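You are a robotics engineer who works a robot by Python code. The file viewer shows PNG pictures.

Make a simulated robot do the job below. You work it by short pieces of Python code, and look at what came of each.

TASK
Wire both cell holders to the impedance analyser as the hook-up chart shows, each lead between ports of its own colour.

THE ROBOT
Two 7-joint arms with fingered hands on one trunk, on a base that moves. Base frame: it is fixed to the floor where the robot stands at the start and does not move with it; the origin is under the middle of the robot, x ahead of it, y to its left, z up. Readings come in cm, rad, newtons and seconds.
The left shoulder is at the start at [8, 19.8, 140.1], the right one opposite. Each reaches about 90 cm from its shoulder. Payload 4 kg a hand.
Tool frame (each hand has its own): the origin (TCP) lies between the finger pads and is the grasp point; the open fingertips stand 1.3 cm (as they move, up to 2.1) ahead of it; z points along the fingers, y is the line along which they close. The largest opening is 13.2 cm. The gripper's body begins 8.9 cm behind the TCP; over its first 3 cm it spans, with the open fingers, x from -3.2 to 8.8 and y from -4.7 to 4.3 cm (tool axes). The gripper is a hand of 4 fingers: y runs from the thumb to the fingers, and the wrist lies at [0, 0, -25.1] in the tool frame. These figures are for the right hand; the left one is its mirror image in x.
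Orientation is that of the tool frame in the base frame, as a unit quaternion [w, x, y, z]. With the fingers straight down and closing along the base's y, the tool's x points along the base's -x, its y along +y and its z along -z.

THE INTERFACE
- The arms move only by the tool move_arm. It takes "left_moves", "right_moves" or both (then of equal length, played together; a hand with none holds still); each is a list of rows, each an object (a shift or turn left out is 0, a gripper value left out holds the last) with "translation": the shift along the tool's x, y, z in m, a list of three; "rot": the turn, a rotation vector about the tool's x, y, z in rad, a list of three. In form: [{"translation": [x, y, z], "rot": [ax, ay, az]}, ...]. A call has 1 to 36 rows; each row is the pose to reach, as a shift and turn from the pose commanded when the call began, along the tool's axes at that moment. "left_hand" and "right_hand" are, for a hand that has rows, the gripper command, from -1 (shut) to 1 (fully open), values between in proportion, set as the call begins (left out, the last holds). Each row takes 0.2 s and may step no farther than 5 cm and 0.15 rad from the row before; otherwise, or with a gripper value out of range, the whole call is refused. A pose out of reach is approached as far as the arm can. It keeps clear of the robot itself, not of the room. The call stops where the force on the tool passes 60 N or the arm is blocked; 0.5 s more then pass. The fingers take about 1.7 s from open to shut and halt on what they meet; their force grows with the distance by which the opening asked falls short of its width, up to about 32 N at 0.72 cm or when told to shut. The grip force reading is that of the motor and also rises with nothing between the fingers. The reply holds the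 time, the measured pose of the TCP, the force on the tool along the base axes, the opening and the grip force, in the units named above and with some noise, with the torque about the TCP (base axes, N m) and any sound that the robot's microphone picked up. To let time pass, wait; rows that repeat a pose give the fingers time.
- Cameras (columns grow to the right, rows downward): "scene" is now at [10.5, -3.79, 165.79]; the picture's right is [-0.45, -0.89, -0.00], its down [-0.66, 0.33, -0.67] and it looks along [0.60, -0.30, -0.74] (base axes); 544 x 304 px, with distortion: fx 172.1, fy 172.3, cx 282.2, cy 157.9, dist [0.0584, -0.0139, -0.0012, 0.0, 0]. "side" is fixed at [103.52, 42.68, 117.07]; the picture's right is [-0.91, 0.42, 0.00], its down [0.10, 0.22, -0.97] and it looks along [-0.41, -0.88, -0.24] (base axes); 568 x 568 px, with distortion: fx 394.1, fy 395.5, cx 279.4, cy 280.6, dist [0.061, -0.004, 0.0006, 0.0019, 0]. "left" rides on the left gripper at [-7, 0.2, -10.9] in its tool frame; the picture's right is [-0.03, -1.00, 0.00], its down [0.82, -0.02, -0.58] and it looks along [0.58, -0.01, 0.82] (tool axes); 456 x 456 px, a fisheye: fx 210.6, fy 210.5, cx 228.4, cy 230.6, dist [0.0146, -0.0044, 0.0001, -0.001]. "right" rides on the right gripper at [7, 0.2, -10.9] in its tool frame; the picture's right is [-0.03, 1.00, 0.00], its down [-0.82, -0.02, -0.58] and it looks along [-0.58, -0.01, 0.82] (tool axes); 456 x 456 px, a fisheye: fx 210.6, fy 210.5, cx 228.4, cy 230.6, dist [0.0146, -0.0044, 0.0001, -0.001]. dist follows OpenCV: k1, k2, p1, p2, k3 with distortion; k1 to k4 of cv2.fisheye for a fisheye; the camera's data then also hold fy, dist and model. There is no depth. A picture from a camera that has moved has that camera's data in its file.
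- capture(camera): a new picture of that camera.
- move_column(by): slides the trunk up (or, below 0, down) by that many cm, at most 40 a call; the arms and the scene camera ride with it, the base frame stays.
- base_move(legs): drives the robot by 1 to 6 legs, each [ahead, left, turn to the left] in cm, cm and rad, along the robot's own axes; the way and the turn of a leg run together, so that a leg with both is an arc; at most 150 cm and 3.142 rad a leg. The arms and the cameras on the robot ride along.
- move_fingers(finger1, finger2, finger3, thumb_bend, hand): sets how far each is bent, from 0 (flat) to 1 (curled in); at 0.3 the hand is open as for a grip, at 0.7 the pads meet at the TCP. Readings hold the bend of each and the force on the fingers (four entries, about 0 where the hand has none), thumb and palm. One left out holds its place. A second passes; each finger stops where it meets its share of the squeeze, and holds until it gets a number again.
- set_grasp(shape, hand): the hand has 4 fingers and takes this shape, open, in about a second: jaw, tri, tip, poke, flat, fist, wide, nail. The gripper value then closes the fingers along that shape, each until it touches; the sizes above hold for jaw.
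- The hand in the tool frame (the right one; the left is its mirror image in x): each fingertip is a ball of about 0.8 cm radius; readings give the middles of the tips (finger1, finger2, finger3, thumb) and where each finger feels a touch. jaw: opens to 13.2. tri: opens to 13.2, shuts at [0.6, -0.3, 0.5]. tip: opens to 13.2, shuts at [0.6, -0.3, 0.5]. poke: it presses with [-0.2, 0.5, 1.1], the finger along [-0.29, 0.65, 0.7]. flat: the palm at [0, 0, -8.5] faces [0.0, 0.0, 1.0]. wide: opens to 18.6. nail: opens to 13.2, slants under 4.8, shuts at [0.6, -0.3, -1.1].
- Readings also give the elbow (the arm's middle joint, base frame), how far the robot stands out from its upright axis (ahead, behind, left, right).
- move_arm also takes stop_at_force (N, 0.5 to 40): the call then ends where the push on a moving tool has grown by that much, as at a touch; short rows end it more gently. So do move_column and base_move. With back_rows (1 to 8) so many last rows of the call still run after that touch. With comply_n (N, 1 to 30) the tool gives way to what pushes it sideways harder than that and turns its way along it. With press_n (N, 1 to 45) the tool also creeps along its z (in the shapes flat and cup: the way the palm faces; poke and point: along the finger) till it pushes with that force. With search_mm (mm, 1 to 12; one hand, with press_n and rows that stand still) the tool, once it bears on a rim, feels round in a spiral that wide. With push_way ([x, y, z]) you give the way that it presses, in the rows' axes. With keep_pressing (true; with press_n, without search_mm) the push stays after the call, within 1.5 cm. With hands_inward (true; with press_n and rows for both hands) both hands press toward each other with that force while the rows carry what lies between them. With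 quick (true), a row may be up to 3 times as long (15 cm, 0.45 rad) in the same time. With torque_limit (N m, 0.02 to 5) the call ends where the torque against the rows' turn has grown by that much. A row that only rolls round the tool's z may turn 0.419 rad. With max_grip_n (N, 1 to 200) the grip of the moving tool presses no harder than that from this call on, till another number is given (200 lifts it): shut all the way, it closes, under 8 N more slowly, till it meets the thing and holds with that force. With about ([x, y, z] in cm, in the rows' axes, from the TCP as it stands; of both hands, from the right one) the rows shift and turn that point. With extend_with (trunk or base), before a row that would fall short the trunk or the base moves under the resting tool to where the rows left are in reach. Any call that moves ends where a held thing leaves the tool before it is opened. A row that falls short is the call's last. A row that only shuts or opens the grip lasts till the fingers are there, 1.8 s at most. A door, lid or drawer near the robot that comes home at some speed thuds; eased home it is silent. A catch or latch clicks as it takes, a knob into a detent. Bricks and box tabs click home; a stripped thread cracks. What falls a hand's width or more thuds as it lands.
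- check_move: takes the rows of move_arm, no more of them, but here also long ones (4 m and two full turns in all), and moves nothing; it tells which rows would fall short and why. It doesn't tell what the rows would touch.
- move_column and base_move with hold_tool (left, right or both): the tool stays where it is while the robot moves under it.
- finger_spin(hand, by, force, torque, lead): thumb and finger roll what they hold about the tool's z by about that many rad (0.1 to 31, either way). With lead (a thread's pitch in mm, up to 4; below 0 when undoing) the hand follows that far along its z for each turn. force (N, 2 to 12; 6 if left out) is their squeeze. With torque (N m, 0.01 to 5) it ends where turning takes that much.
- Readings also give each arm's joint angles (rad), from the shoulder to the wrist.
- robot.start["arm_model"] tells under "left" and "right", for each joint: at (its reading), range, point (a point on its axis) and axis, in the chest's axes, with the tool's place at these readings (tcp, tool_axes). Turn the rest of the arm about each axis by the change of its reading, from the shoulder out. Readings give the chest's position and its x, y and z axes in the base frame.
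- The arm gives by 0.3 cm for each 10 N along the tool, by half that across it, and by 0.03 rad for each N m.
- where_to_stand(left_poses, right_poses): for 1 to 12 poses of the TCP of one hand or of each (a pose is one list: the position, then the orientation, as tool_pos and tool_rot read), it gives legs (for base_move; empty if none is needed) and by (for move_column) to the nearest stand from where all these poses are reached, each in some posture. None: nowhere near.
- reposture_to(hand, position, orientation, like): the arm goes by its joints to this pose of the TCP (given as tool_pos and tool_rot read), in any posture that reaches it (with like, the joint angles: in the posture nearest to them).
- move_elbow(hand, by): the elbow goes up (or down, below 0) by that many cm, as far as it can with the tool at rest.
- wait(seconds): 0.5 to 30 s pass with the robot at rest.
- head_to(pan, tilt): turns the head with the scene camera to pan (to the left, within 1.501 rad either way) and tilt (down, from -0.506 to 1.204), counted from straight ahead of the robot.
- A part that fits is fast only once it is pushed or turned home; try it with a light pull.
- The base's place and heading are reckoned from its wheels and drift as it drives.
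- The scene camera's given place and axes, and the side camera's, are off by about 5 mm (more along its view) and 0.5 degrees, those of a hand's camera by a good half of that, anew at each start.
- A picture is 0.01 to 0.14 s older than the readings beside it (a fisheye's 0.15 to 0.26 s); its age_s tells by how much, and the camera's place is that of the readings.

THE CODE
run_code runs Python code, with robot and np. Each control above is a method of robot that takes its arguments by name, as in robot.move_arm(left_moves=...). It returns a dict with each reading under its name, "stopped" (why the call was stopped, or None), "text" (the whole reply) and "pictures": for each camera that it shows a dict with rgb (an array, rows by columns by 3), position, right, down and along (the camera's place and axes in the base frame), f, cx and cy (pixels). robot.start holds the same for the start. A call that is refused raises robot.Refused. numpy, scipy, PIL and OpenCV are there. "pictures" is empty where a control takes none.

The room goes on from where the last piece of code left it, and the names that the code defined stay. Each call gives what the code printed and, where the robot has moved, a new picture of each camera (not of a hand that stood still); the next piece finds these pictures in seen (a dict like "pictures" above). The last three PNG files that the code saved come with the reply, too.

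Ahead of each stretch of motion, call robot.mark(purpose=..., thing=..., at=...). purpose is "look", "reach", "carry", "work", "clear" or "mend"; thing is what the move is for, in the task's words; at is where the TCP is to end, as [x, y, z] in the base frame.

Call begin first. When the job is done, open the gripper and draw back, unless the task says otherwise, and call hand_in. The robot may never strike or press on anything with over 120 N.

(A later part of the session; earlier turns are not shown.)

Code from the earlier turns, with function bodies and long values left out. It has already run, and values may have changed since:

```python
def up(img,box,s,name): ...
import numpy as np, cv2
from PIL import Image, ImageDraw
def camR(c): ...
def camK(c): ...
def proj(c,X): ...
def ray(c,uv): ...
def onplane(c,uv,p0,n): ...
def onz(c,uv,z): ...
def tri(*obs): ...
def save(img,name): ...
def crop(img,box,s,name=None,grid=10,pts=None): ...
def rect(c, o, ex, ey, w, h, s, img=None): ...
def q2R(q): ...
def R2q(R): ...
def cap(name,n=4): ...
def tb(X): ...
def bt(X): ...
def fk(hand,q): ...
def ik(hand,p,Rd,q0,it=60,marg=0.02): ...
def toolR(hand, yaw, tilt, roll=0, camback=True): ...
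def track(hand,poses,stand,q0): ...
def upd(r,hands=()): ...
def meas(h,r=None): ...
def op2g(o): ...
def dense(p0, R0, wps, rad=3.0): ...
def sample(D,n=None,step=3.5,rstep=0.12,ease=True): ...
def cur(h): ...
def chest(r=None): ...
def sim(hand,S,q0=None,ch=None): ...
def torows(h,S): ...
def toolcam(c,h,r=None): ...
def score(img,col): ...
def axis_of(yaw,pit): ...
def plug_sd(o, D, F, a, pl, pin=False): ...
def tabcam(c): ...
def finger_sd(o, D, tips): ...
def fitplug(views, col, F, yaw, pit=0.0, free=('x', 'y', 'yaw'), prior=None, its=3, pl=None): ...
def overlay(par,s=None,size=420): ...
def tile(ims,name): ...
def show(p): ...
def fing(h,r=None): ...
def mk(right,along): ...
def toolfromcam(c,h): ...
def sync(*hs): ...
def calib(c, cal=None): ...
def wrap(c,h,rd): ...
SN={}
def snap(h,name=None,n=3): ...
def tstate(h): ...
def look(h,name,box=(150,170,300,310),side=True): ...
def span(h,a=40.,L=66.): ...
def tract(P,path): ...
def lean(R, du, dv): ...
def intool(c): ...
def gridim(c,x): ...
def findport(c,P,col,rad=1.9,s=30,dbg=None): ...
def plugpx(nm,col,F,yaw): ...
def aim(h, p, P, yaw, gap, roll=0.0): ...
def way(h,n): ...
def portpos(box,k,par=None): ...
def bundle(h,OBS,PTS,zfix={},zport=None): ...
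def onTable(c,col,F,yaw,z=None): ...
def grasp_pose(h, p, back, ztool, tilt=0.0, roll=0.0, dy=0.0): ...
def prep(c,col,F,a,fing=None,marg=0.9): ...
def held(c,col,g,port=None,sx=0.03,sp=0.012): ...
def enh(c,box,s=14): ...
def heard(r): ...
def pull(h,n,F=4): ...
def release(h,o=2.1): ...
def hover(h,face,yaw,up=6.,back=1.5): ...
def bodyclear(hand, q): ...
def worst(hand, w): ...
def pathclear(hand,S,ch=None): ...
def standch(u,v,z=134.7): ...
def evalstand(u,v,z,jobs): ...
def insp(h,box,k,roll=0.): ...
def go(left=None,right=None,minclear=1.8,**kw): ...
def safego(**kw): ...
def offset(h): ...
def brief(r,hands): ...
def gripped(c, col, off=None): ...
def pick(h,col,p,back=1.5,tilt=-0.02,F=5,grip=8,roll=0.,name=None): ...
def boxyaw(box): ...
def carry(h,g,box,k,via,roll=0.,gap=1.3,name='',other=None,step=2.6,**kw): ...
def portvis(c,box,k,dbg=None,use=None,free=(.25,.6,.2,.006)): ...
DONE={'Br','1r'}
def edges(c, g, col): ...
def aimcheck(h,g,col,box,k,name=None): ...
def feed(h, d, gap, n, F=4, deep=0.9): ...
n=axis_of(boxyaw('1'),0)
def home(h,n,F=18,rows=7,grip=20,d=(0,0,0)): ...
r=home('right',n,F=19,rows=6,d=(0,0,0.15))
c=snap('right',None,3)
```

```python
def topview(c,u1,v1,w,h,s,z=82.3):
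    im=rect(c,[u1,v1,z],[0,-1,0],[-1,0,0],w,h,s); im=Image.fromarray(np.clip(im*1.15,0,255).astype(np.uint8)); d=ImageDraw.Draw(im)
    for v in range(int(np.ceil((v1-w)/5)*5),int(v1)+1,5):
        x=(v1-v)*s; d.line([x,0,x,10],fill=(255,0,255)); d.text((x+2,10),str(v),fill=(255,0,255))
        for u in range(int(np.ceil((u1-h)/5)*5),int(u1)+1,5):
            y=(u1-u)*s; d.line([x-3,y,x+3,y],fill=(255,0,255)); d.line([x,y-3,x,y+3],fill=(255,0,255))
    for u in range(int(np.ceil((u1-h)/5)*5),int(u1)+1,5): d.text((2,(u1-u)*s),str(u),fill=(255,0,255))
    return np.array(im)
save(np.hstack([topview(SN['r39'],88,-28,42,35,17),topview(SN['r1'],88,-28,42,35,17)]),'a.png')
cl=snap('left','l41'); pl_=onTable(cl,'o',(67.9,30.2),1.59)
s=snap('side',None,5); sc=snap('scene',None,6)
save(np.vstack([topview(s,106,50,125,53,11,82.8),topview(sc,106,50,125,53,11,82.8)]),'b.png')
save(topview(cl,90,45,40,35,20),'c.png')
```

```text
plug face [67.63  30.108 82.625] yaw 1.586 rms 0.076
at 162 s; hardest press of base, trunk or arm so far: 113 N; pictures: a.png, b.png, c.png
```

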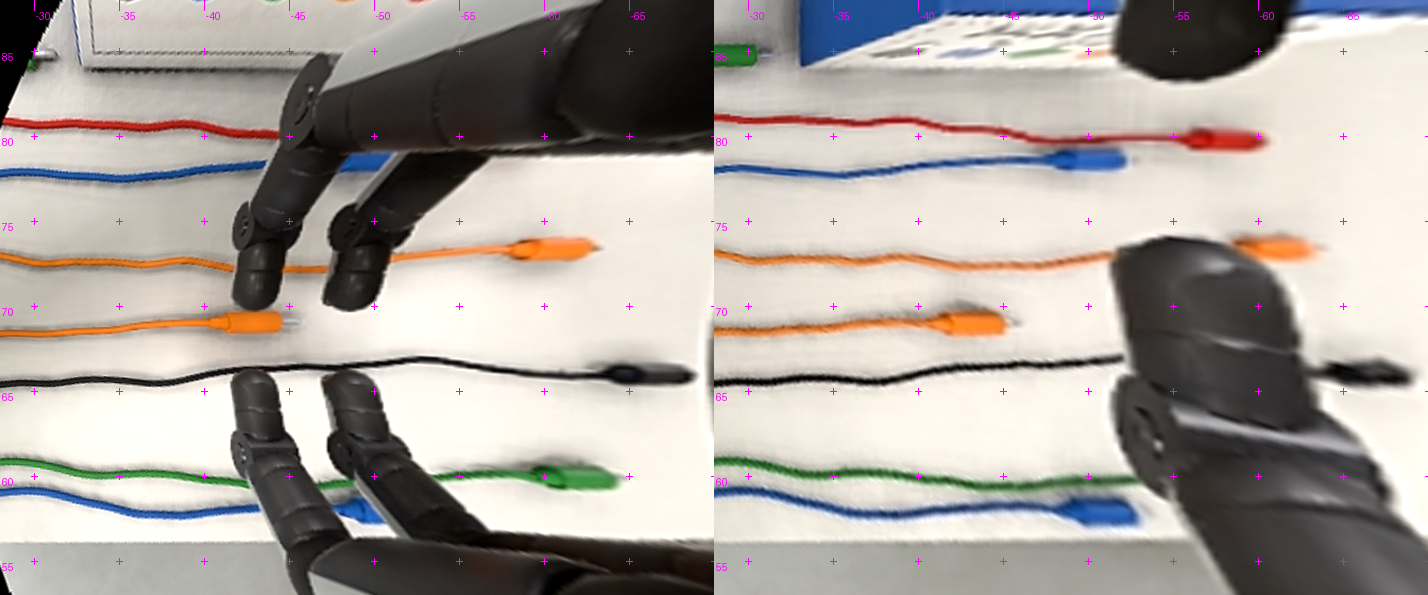

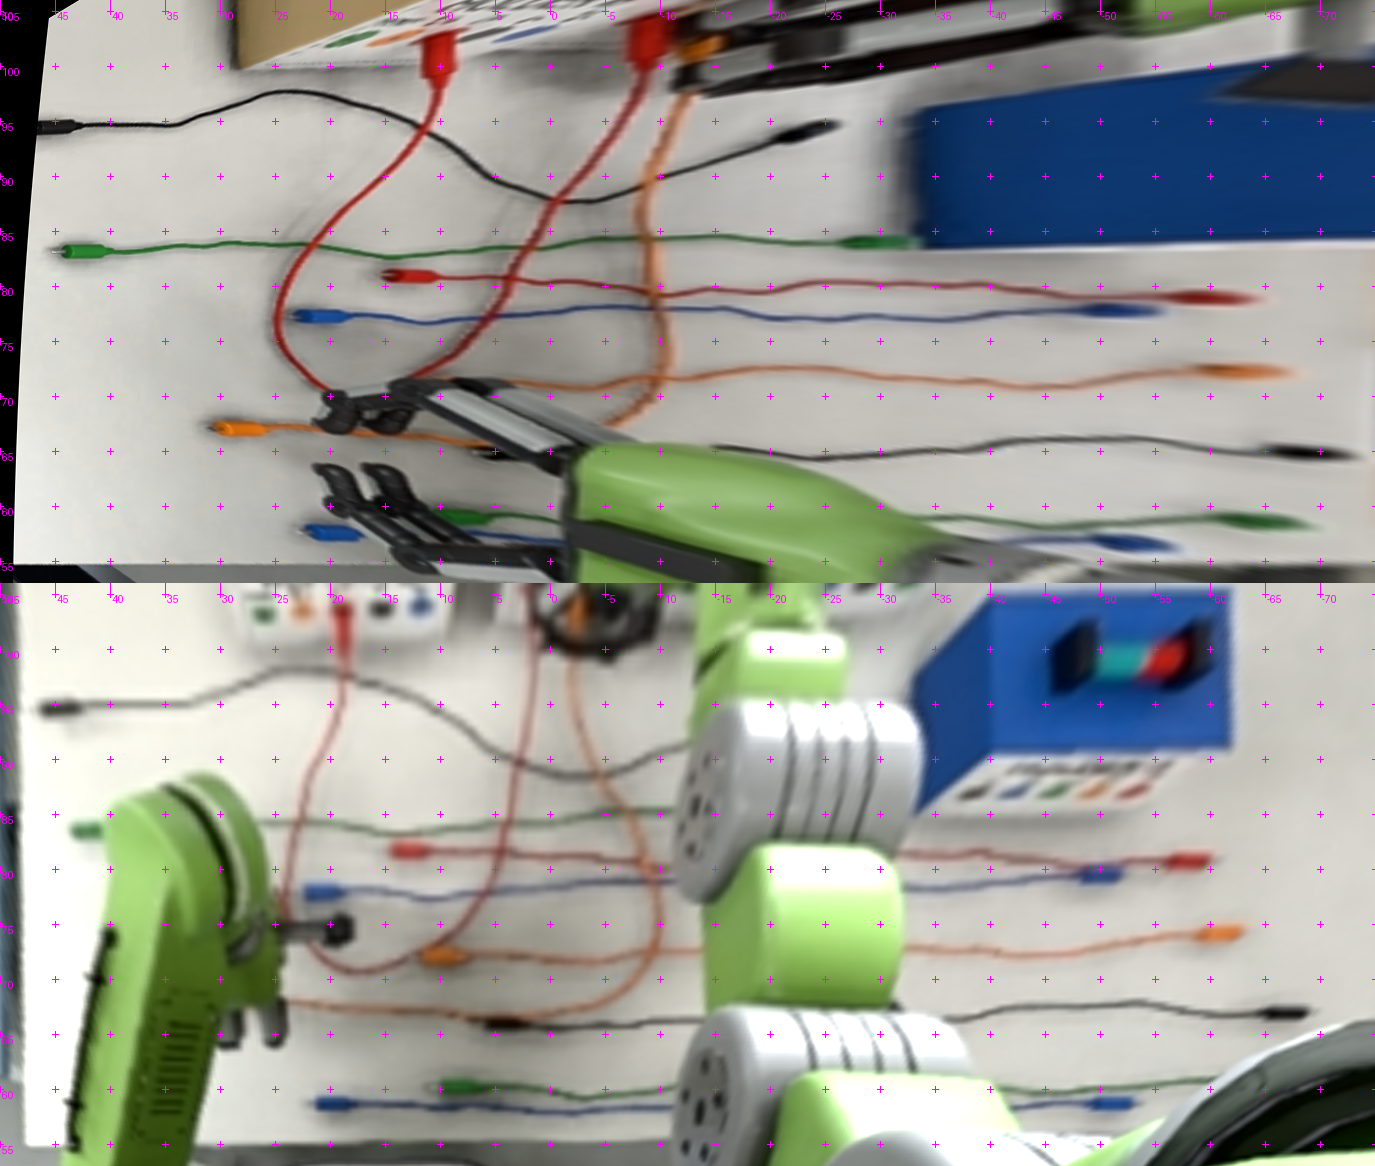

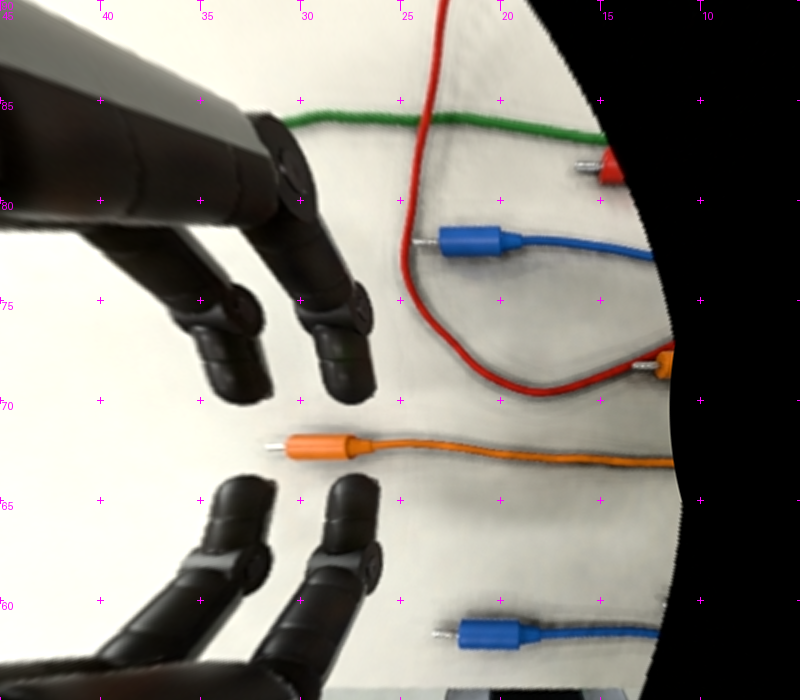

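```python
robot.mark(purpose="clear",thing="orange lead's plug in channel 1",at=[float(x) for x in bt([80,-27,93])])
tp,tR=release('right',2.1); sync('left')
wr=[(tp+[-0.7,-0.5,4.5],tR),(np.array([90,-10,94]),toolR('right',-0.5,0,-0.1)),(np.array([79,-26,93.5]),toolR('right',-1.5,0))]
r=safego(right=wr,step=3.0,rad=4)
gL=pick('left','o',pl_,name="orange lead's left plug")
```

```text
right column clearance 5.3 at [ 79.  -26.   93.5] reach 60.4
16 every row is in reach
right fingertips at the last pose, as now bent (base frame): [[66.4, -51.7, 94.5], [65.3, -55.1, 94.6], [61.7, -54.0, 94.5], [62.7, -50.6, 94.5]]
right t 167.5 pos [ 78.67 -25.85  93.38] F [-0.7 -0.3 -0.2] open 2.19 grip 0.1 ff [0.0, 0.1, 0.0, 0.0, 0.0] clr 5.4 touch None
left t 169.9 pos [67.69 26.93 81.75] F [ 0.  -0.1  4. ] open 2.28 grip 0.0 ff [0.1, 2.1, 1.8, 0.0, 0.1] clr 3.9 touch [None, [2.05, 1.63, -0.43], [2.09, -1.59, -0.43], None]
left t 171.6 pos [67.72 26.93 81.77] F [-0.   0.3  2.9] open 0.38 grip 8.0 ff [1.4, 4.6, 4.8, 0.1, 1.1] clr 3.9 touch [[-1.82, 0.6, -0.27], [1.95, 0.61, -0.98], [1.86, -0.74, -1.15], [-1.6, -0.59, -0.33]]
offset 0.21 tips [[-1.88, 0.58, -1.05], [1.78, 1.26, -1.2], [1.77, -1.32, -1.14], [-1.92, -0.84, -1.11]] tool [67.875 26.847 81.619]
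gripped face [ 3.234 -0.019 -0.968] axis [ 0.999  0.045 -0.024] rms 0.139
at 172 s; hardest press of base, trunk or arm so far: 113 N; pictures: scene, right, left, side, a.png
```

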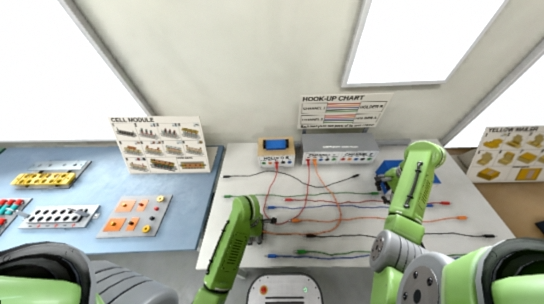

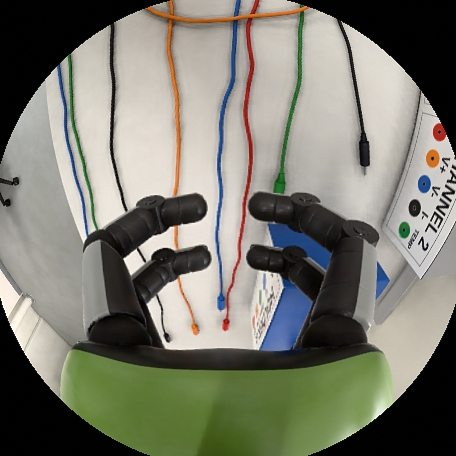

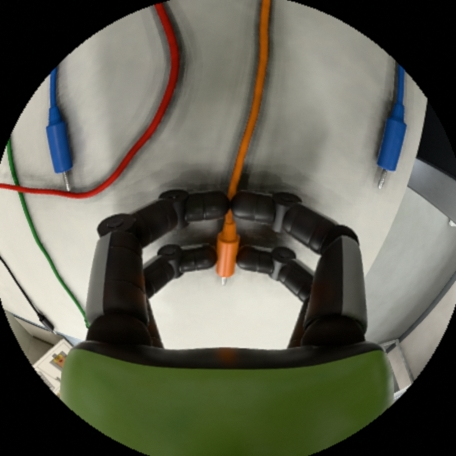

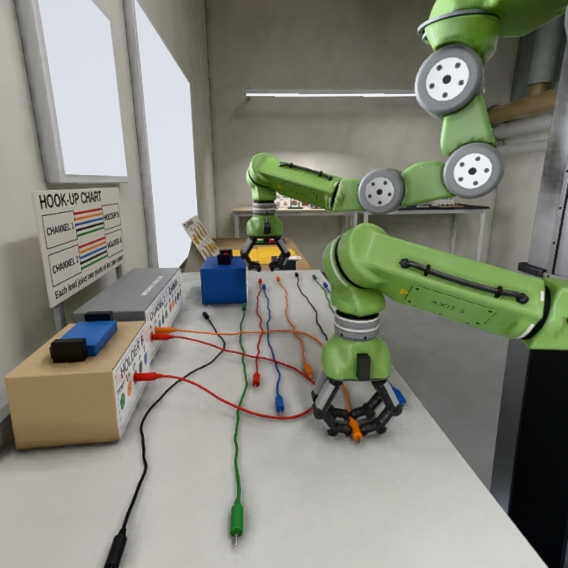

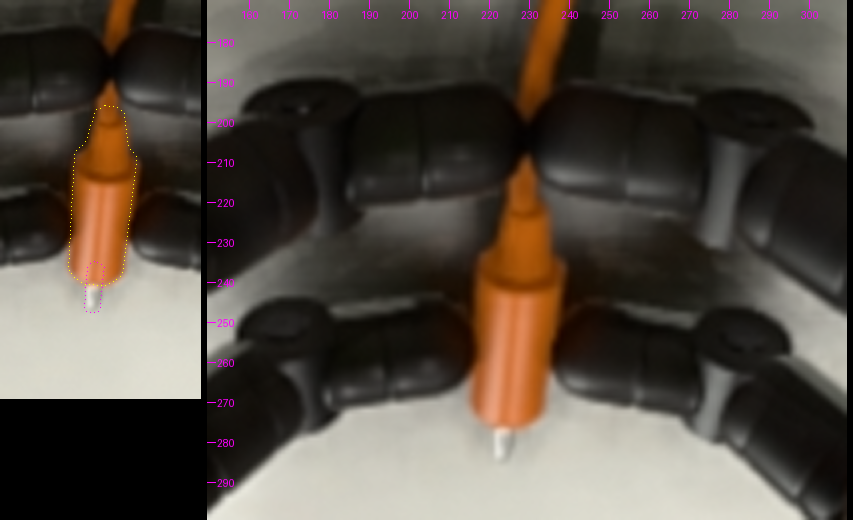

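```python
via=[(np.array([72,26,92]),toolR('left',1.35,0)),(np.array([85,28,94]),toolR('left',0.65,0,0.1)),(np.array([90,24.5,90.5]),toolR('left',0.2,0,0.22))]
r=carry('left',gL,'B','o',via,roll=0.25,name="orange lead's plug to holder B's orange port")
c,P2,hp=aimcheck('left',gL,'o','B','o','l42')
```

```text
left column clearance 1.7 at [82.782 27.659 93.659] reach 56.9
18 every row is in reach
left fingertips at the last pose, as now bent (base frame): [[94.1, -13.9, 87.2], [97.4, -15.4, 87.4], [98.0, -13.2, 86.8], [94.4, -12.4, 86.9]]
Traceback (most recent call last):
  File "code80", line 3, in <module>
    r=carry('left',gL,'B','o',via,roll=0.25,name="orange lead's plug to holder B's orange port")
  File "code74", line 27, in carry
    r=safego(**a,step=step,rad=2.5,hold=3,**kw); print(offset(h)); return r
  File "code70", line 16, in safego
    return go(**kw)
  File "code70", line 11, in go
    elif cl<minclear: raise RuntimeError(f'{h}: column clearance {cl:.1f} at {tb(S[min(3*i,len(S)-1)][0])}')
                      ^^^^^^^^^^^^^^^^^^^^^^^^^^^^^^^^^^^^^^^^^^^^^^^^^^^^^^^^^^^^^^^^^^^^^^^^^^^^^^^^^^^^^^
RuntimeError: left: column clearance 1.7 at [82.782 27.659 93.659]
at 172 s; hardest press of base, trunk or arm so far: 113 N; pictures: scene, side
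```

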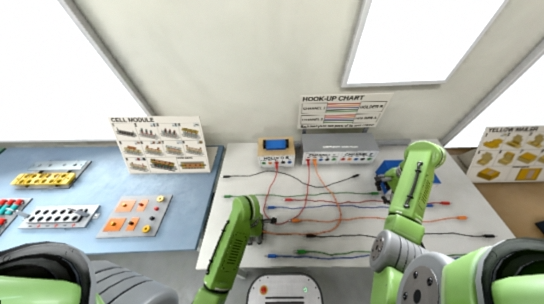

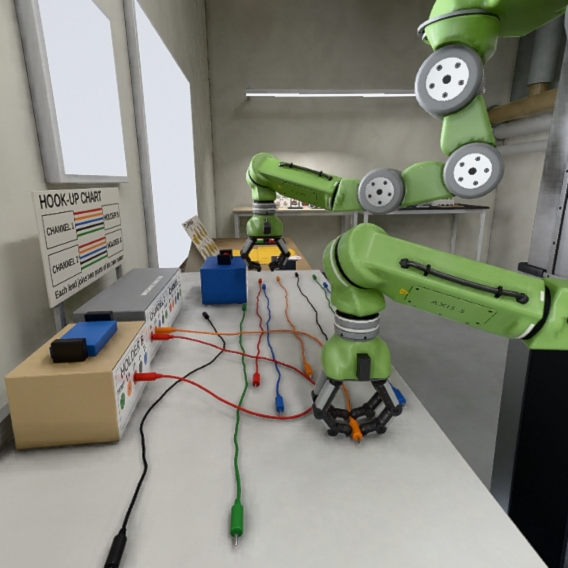

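```python
via=[(np.array([72,26,91.5]),toolR('left',1.35,0)),(np.array([85,27,93]),toolR('left',0.65,0,0.0)),(np.array([90,24.5,90.5]),toolR('left',0.2,0,0.18))]
r=carry('left',gL,'B','o',via,roll=0.25,name="orange lead's plug to holder B's orange port")
c,P2,hp=aimcheck('left',gL,'o','B','o','l42')
```

```text
left column clearance 2.6 at [81.745 26.75  92.624] reach 56.9
18 every row is in reach
left fingertips at the last pose, as now bent (base frame): [[94.1, -13.9, 87.2], [97.4, -15.4, 87.4], [98.0, -13.2, 86.8], [94.4, -12.4, 86.9]]
left t 176.0 pos [94.52 21.84 86.01] F [-0.2  1.  -0.2] open 0.33 grip 7.6 ff [0.0, 5.6, 5.6, 0.1, 0.1] clr 15.2 touch [None, [1.9, 0.56, -1.06], [1.81, -0.73, -1.14], None]
0.17
ports seen [('g', 1.0, 1.089), ('o', 1.0, 1.095)] shift [ 0.024  0.14  -0.079  0.   ] chi2 0.2
held face [ 3.255 -0.044 -0.879] axis [1.    0.03  0.002] rms 0.137 tip [98.943 22.42  86.693]
port [100.426  22.31   86.643] tip-port (as gripped) [-1.498  0.095  0.182] (refit) [-1.482  0.11   0.05 ] px: gripped [223.411 284.024] refit [224.066 282.936] hole [220.901 294.544]
at 176 s; hardest press of base, trunk or arm so far: 113 N; pictures: scene, left, side, a.png
```

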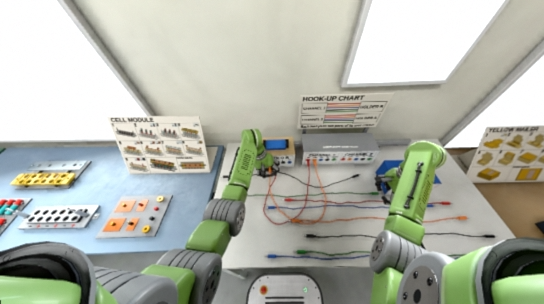

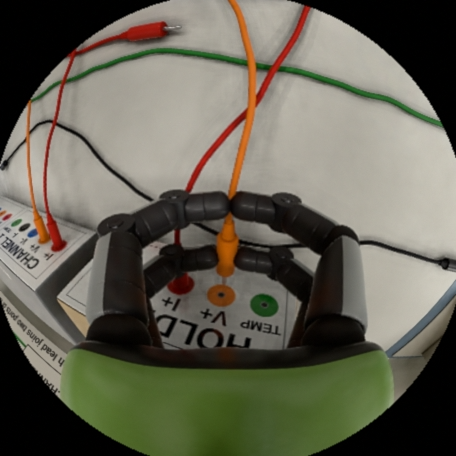

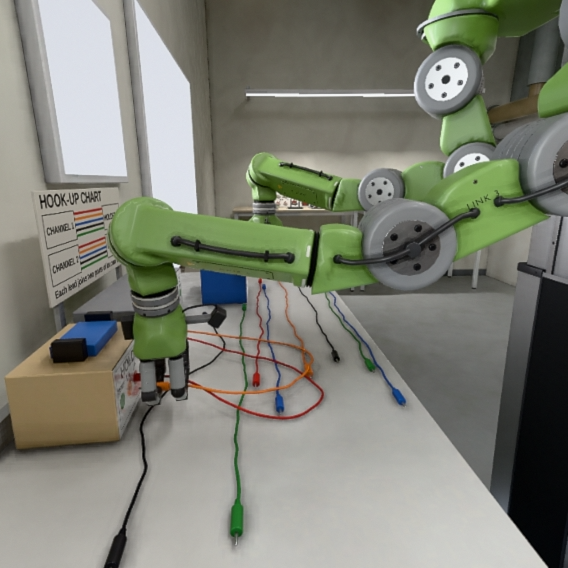

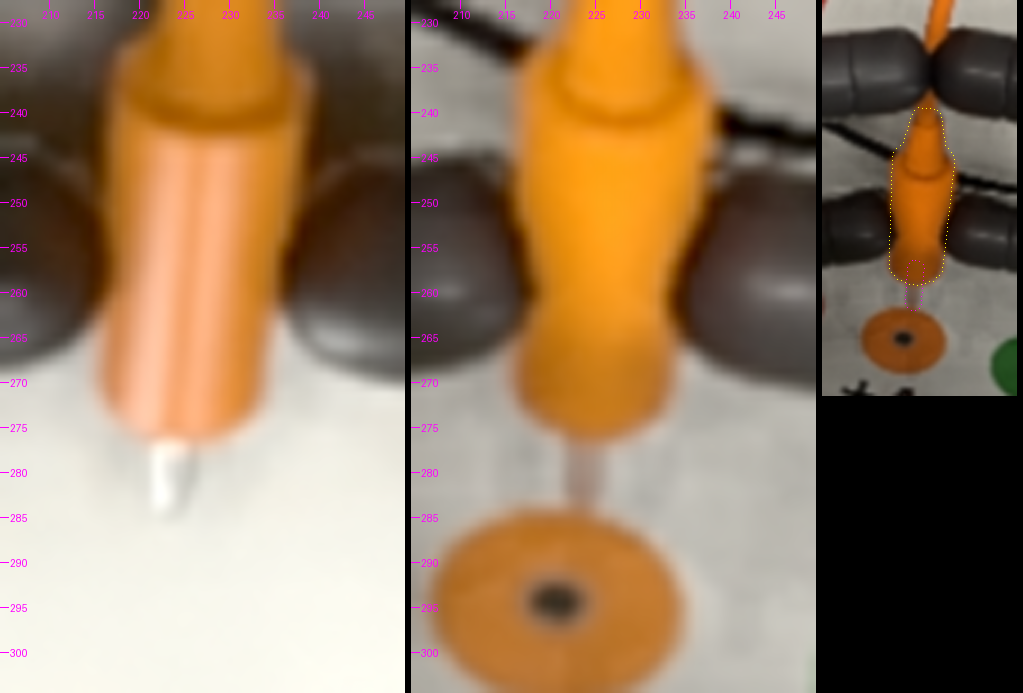

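```python
n=axis_of(boxyaw('B'),0)
robot.mark(purpose="work",thing="orange lead's plug into holder B's orange port",at=[float(x) for x in bt(cur('left')[0]+n*2.9)])
c=feed('left',[0,-0.155,-0.10],1.49,n)
```

```text
left t 178.2 pos [95.74 21.74 85.87] F [-0.4 -0.1  0.2] open 0.33 grip 8.4 ff [0.0, 6.5, 6.1, 0.0, 0.0] clr 16.3 touch [None, [1.96, 0.66, -1.08], [1.76, -0.7, -1.03], None]
STOPPED stopped in row 4 (left hand): the force on the tool changed by as much as was asked; the c
went [ 1.264 -0.164 -0.146] past the expected touch -0.23
at 178 s; hardest press of base, trunk or arm so far: 113 N; pictures: scene, left, side, b.png
```

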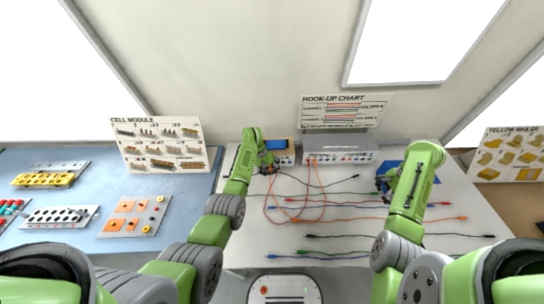

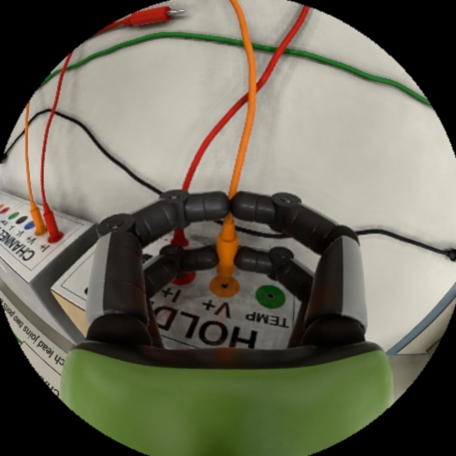

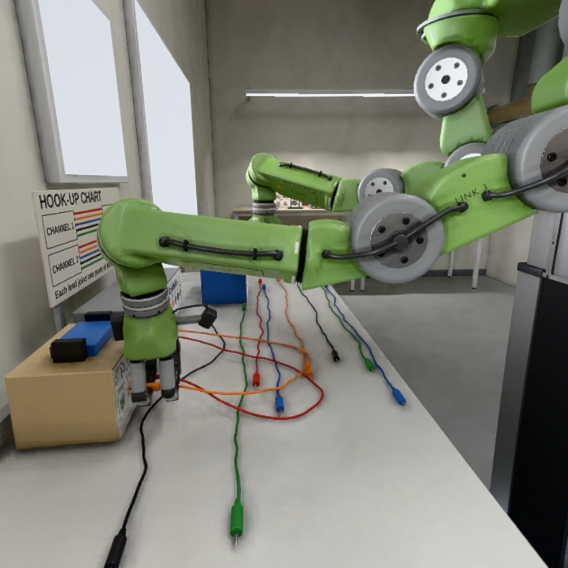

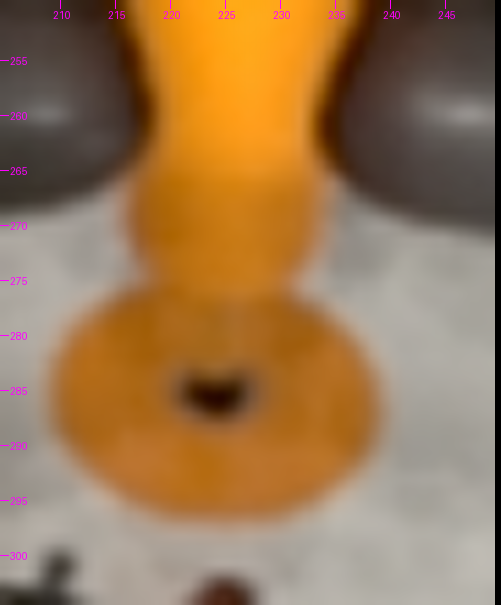

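```python
def refeed(h,d,n,back=0.12,F=4):
    sync(h); tp,tR=cur(h); d=np.array(d,float)
    r=go(**{h:[(tp+d-n*back,tR),(tp+d+n*0.95,tR)]},step=0.22,rad=0.05,ease=False,stop_at_force=F)
    c=snap(h,None,4); w=c['tool'][0]-tp; print('went',w,round(w@n,2))
    tile([enh(c,(205,250,250,305),11)],'b.png'); return c,w@n
c,w=refeed('left',[0,0.02,0.17],n)
if w>0.35:
    r=home('left',n,F=19,rows=7,d=(0,0,0.05))
    if heard(r): pull('left',n,2.5); DONE.add('Bo')
    c=snap('left',None,3); tile([enh(c,(170,225,290,305),7)],'a.png')
```

```text
left t 179.8 pos [96.33 21.61 86.13] F [ 1.   1.3 -0.8] open 0.32 grip 7.7 ff [0.0, 5.9, 7.1, 0.1, 0.0] clr 16.8 touch [None, [1.91, 0.59, -1.08], [1.82, -0.7, -1.06], None]
STOPPED stopped in row 6 (left hand): the force on the tool changed by as much as was asked; the c
went [ 0.564 -0.021  0.109] 0.56
left t 181.7 pos [97.2  21.5  86.07] F [-14.8   1.6   3.7] open 0.19 grip 20.2 ff [0.1, 18.8, 17.6, 0.0, 0.0] clr 18.0 touch [None, [1.9, 0.47, -1.12], [1.77, -0.69, -1.13], None]
  > heard: snap
pressed in 0.89 [ 0.897 -0.147  0.113] ['heard: snap']
left t 183.0 pos [97.19 21.67 86.17] F [ 5.9  1.3 -1.9] open 0.19 grip 20.2 ff [0.0, 15.2, 16.4, 0.1, 0.0] clr 17.3 touch [None, [1.94, 0.47, -1.11], [1.76, -0.63, -1.07], None]
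pull moved 0.03 []
at 183 s; hardest press of base, trunk or arm so far: 113 N; pictures: scene, left, side, b.png, a.png
```

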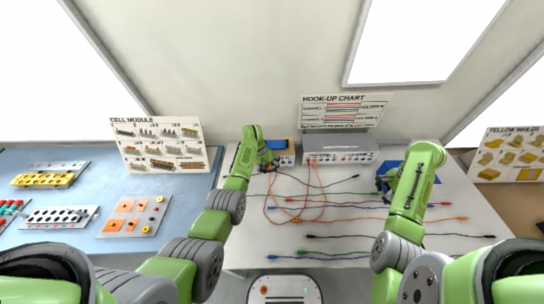

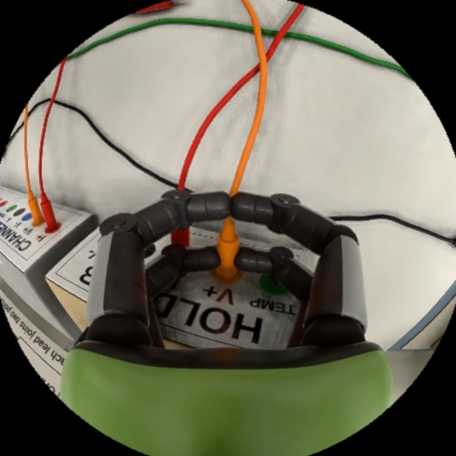

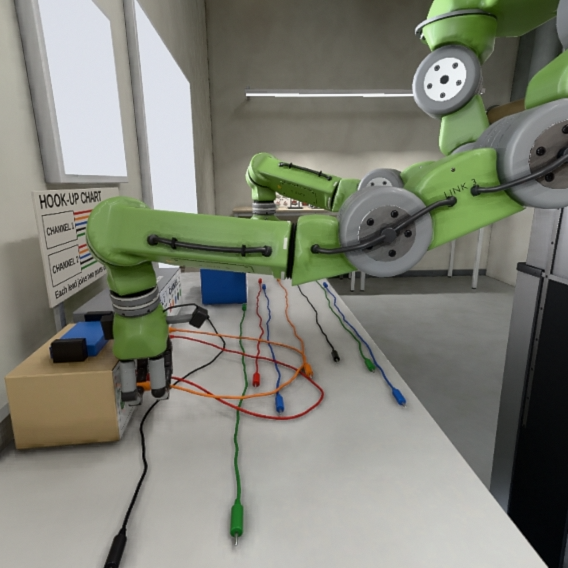

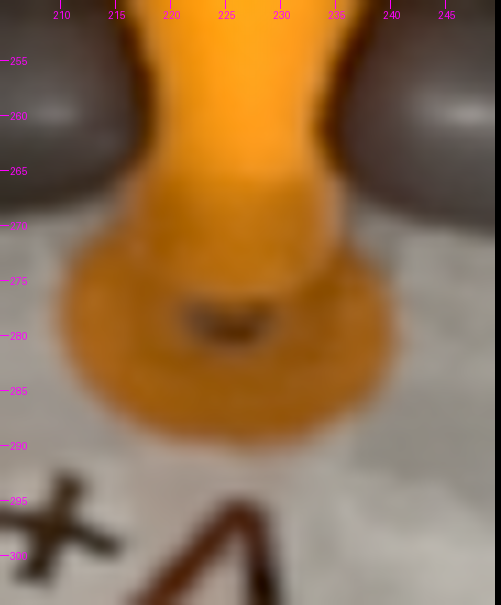

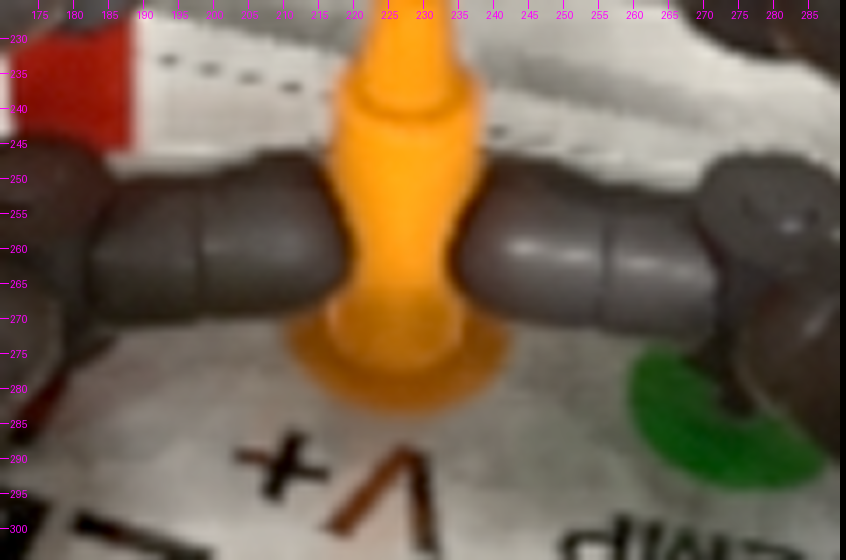

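```python
robot.mark(purpose="clear",thing="orange lead's plug in holder B",at=[float(x) for x in bt([94.5,42,88])])
tp,tR=release('left',2.2)
hl=hover('left',(94.7,46.0),np.pi/2,up=5.5)
wl=[(tp+[-0.7,0.6,4.5],tR),(np.array([92.5,31,91.5]),toolR('left',0.7,0,0.1)),(hl[0]+[0,-2,1.5],toolR('left',1.45,0)),hl]
robot.mark(purpose="reach",thing="black lead's left plug",at=[float(x) for x in bt(hl[0])])
r=safego(left=wl,step=3.0,rad=3,hold=3)
cl=snap('left','l43'); pl_=onTable(cl,'k',(94.7,46.0),np.pi/2)
s=snap('side',None,5); sc=snap('scene',None,6)
tile(overlay(pl_)+[crop(cl['rgb'],(150,150,310,300),4,None)],'a.png')
save(topview(sc,106,50,90,53,14,82.8),'b.png')
```

```text
left column clearance 12.0 at [93.014 29.823 91.393] reach 59.0
16 every row is in reach
left fingertips at the last pose, as now bent (base frame): [[104.8, 3.1, 88.3], [106.1, 6.4, 88.2], [102.6, 7.8, 88.2], [101.3, 4.5, 88.2]]
left t 188.5 pos [94.63 42.59 87.02] F [ 0.1 -0.1 -0.8] open 2.21 grip 0.0 ff [0.0, 0.1, 0.0, 0.0, 0.0] clr 17.5 touch None
plug face [94.844 46.468 82.625] yaw 1.634 rms 0.169
at 189 s; hardest press of base, trunk or arm so far: 113 N; pictures: scene, left, side, a.png, b.png
```

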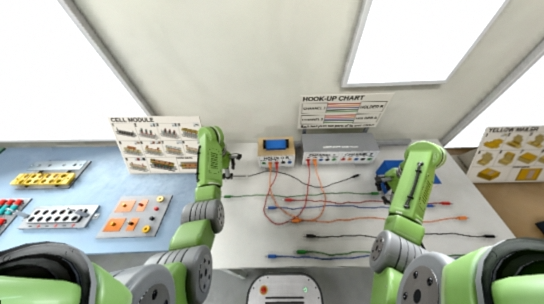

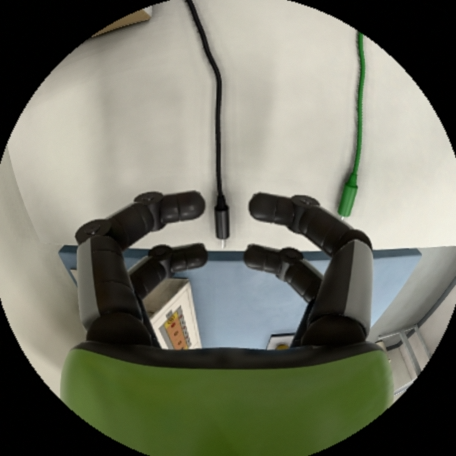

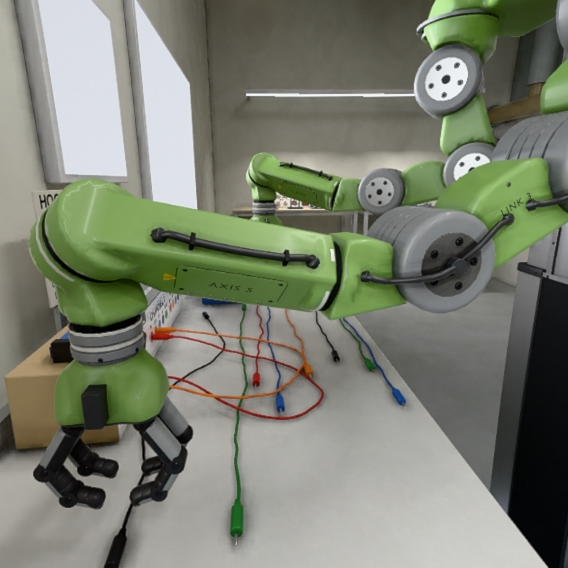

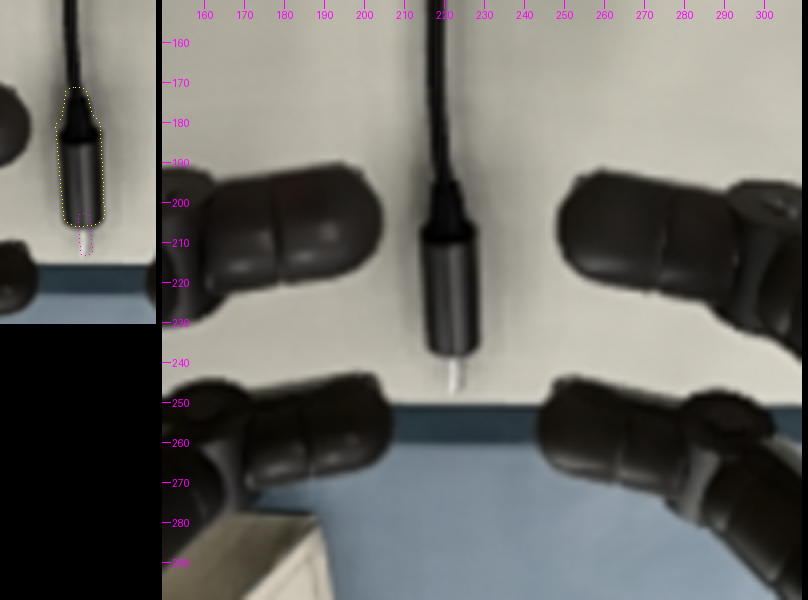

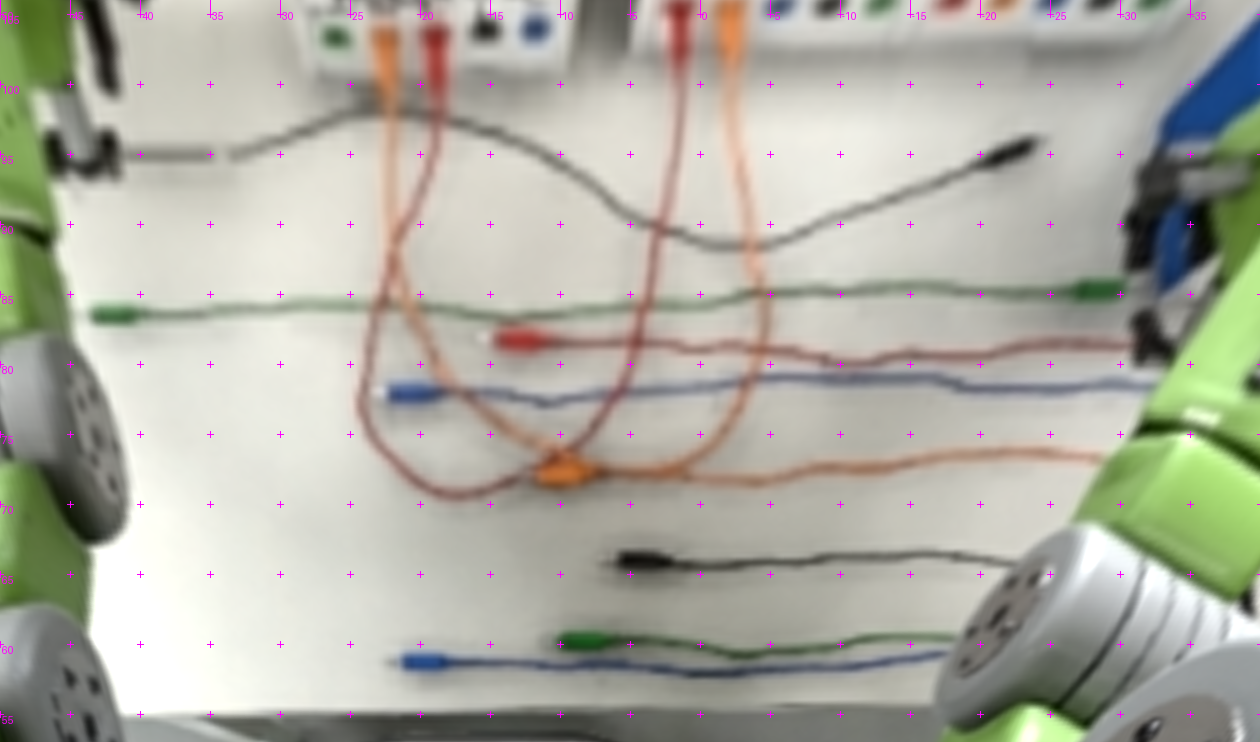

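```python
import inspect
cs=snap('scene','sc_a',4); cd=snap('side','sd_a',4); cl=snap('left','l_a',3)
tile([topview(cs,108,50,125,55,9)],'a.png')
tile([enh(cd,(0,150,568,450),2)],'b.png')
tile([enh(cl,(0,0,456,456),2)],'c.png')
```

```text
at 189 s; hardest press of base, trunk or arm so far: 113 N; pictures: a.png, b.png, c.png
```

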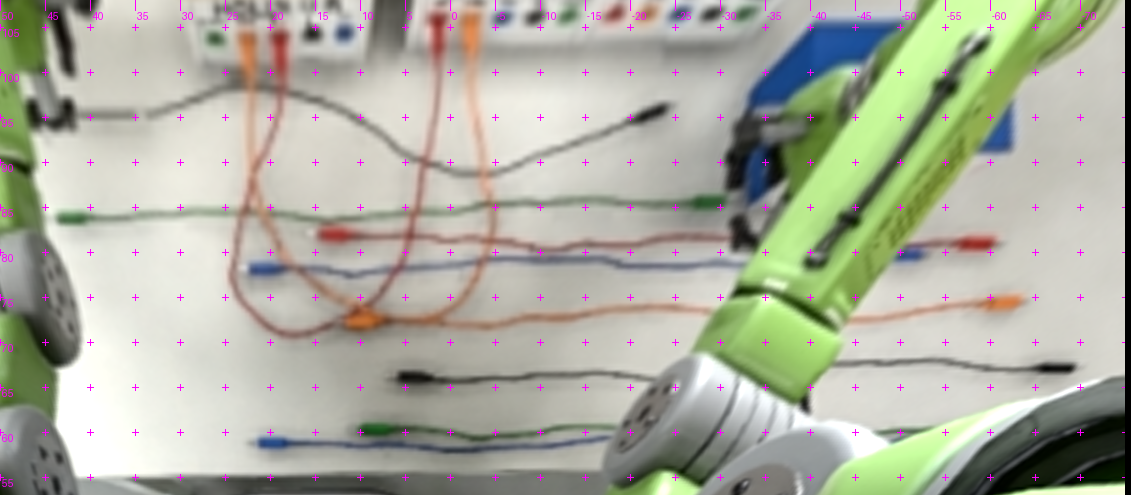

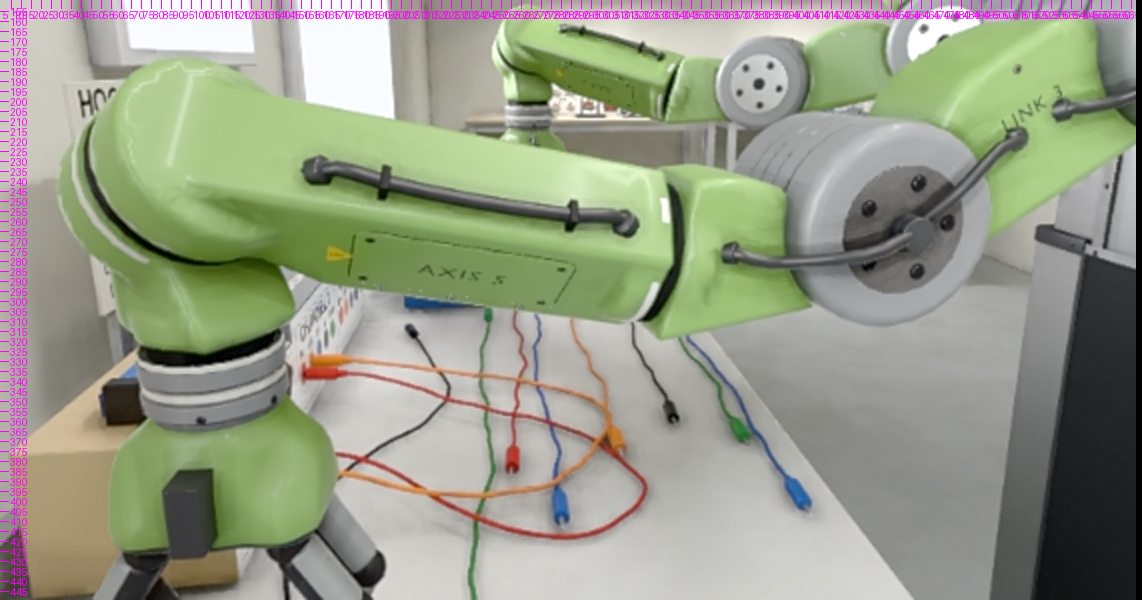

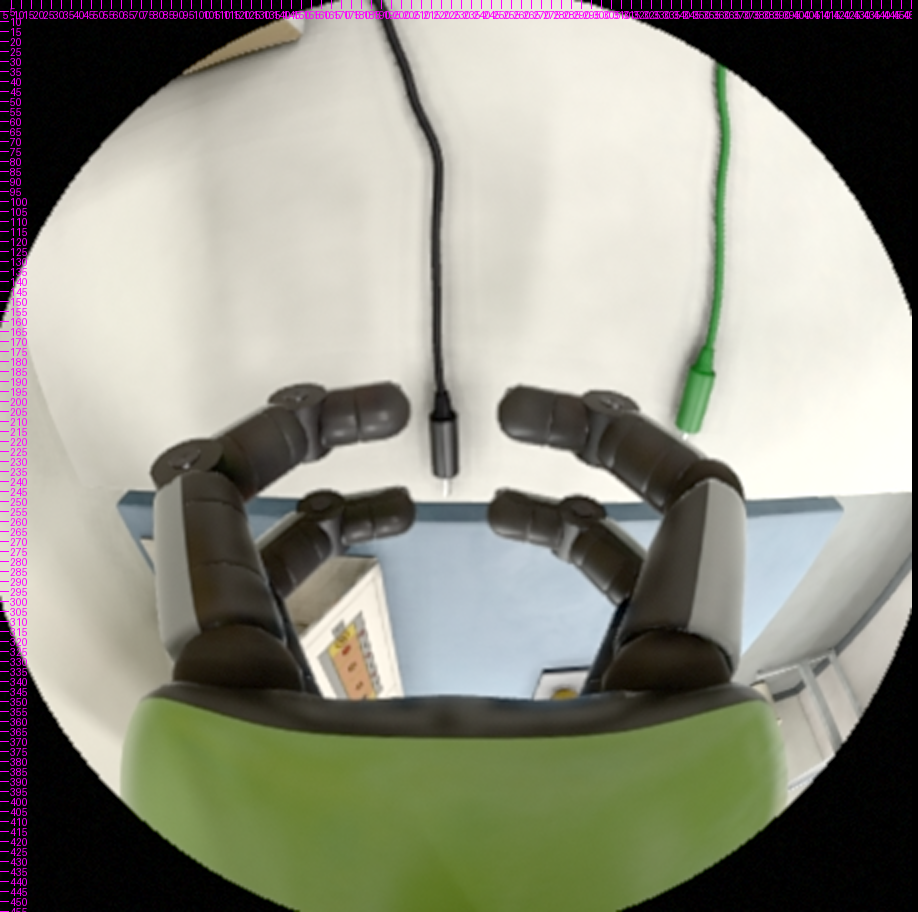

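```python
gk=pick('left','k',pl_,name="black lead, left plug")
print({k:v for k,v in gk.items() if k in('Ft','at','off','rms')})
```

```text
left t 191.1 pos [95.11 43.24 81.61] F [-1.1  0.6  4.4] open 2.21 grip 0.1 ff [0.2, 2.2, 2.4, 0.1, 0.5] clr 18.8 touch [[-1.55, 1.48, -0.34], [2.07, 1.57, -0.3], [2.11, -1.56, -0.34], [-1.74, -1.91, -0.3]]
left t 192.6 pos [95.1  43.12 81.93] F [ 1.8 -0.3  4.6] open 0.34 grip 7.4 ff [3.3, 0.4, 0.3, 0.0, 1.4] clr 18.8 touch [[-1.8, 0.59, -0.2], [1.89, 0.64, -0.97], None, [-1.73, -0.66, -0.23]]
offset [[-1.8, 0.59, -0.2], [1.89, 0.64, -0.97], None, [-1.73, -0.66, -0.23]] tips [[-1.88, 0.71, -1.0], [1.77, 1.39, -1.08], [1.79, -1.36, -1.12], [-1.82, -0.82, -0.97]] tool [95.118 43.11  81.722]
gripped face [ 1.221 -0.079 -0.818] axis [ 0.975 -0.222 -0.021] rms 0.422
{'rms': 0.42196039651892325, 'Ft': array([ 1.221, -0.079, -0.818]), 'at': array([ 0.975, -0.222, -0.021]), 'off': [[-1.8, 0.59, -0.2], [1.89, 0.64, -0.97], None, [-1.73, -0.66, -0.23]]}
at 193 s; hardest press of base, trunk or arm so far: 113 N; pictures: scene, left, side, a.png
```

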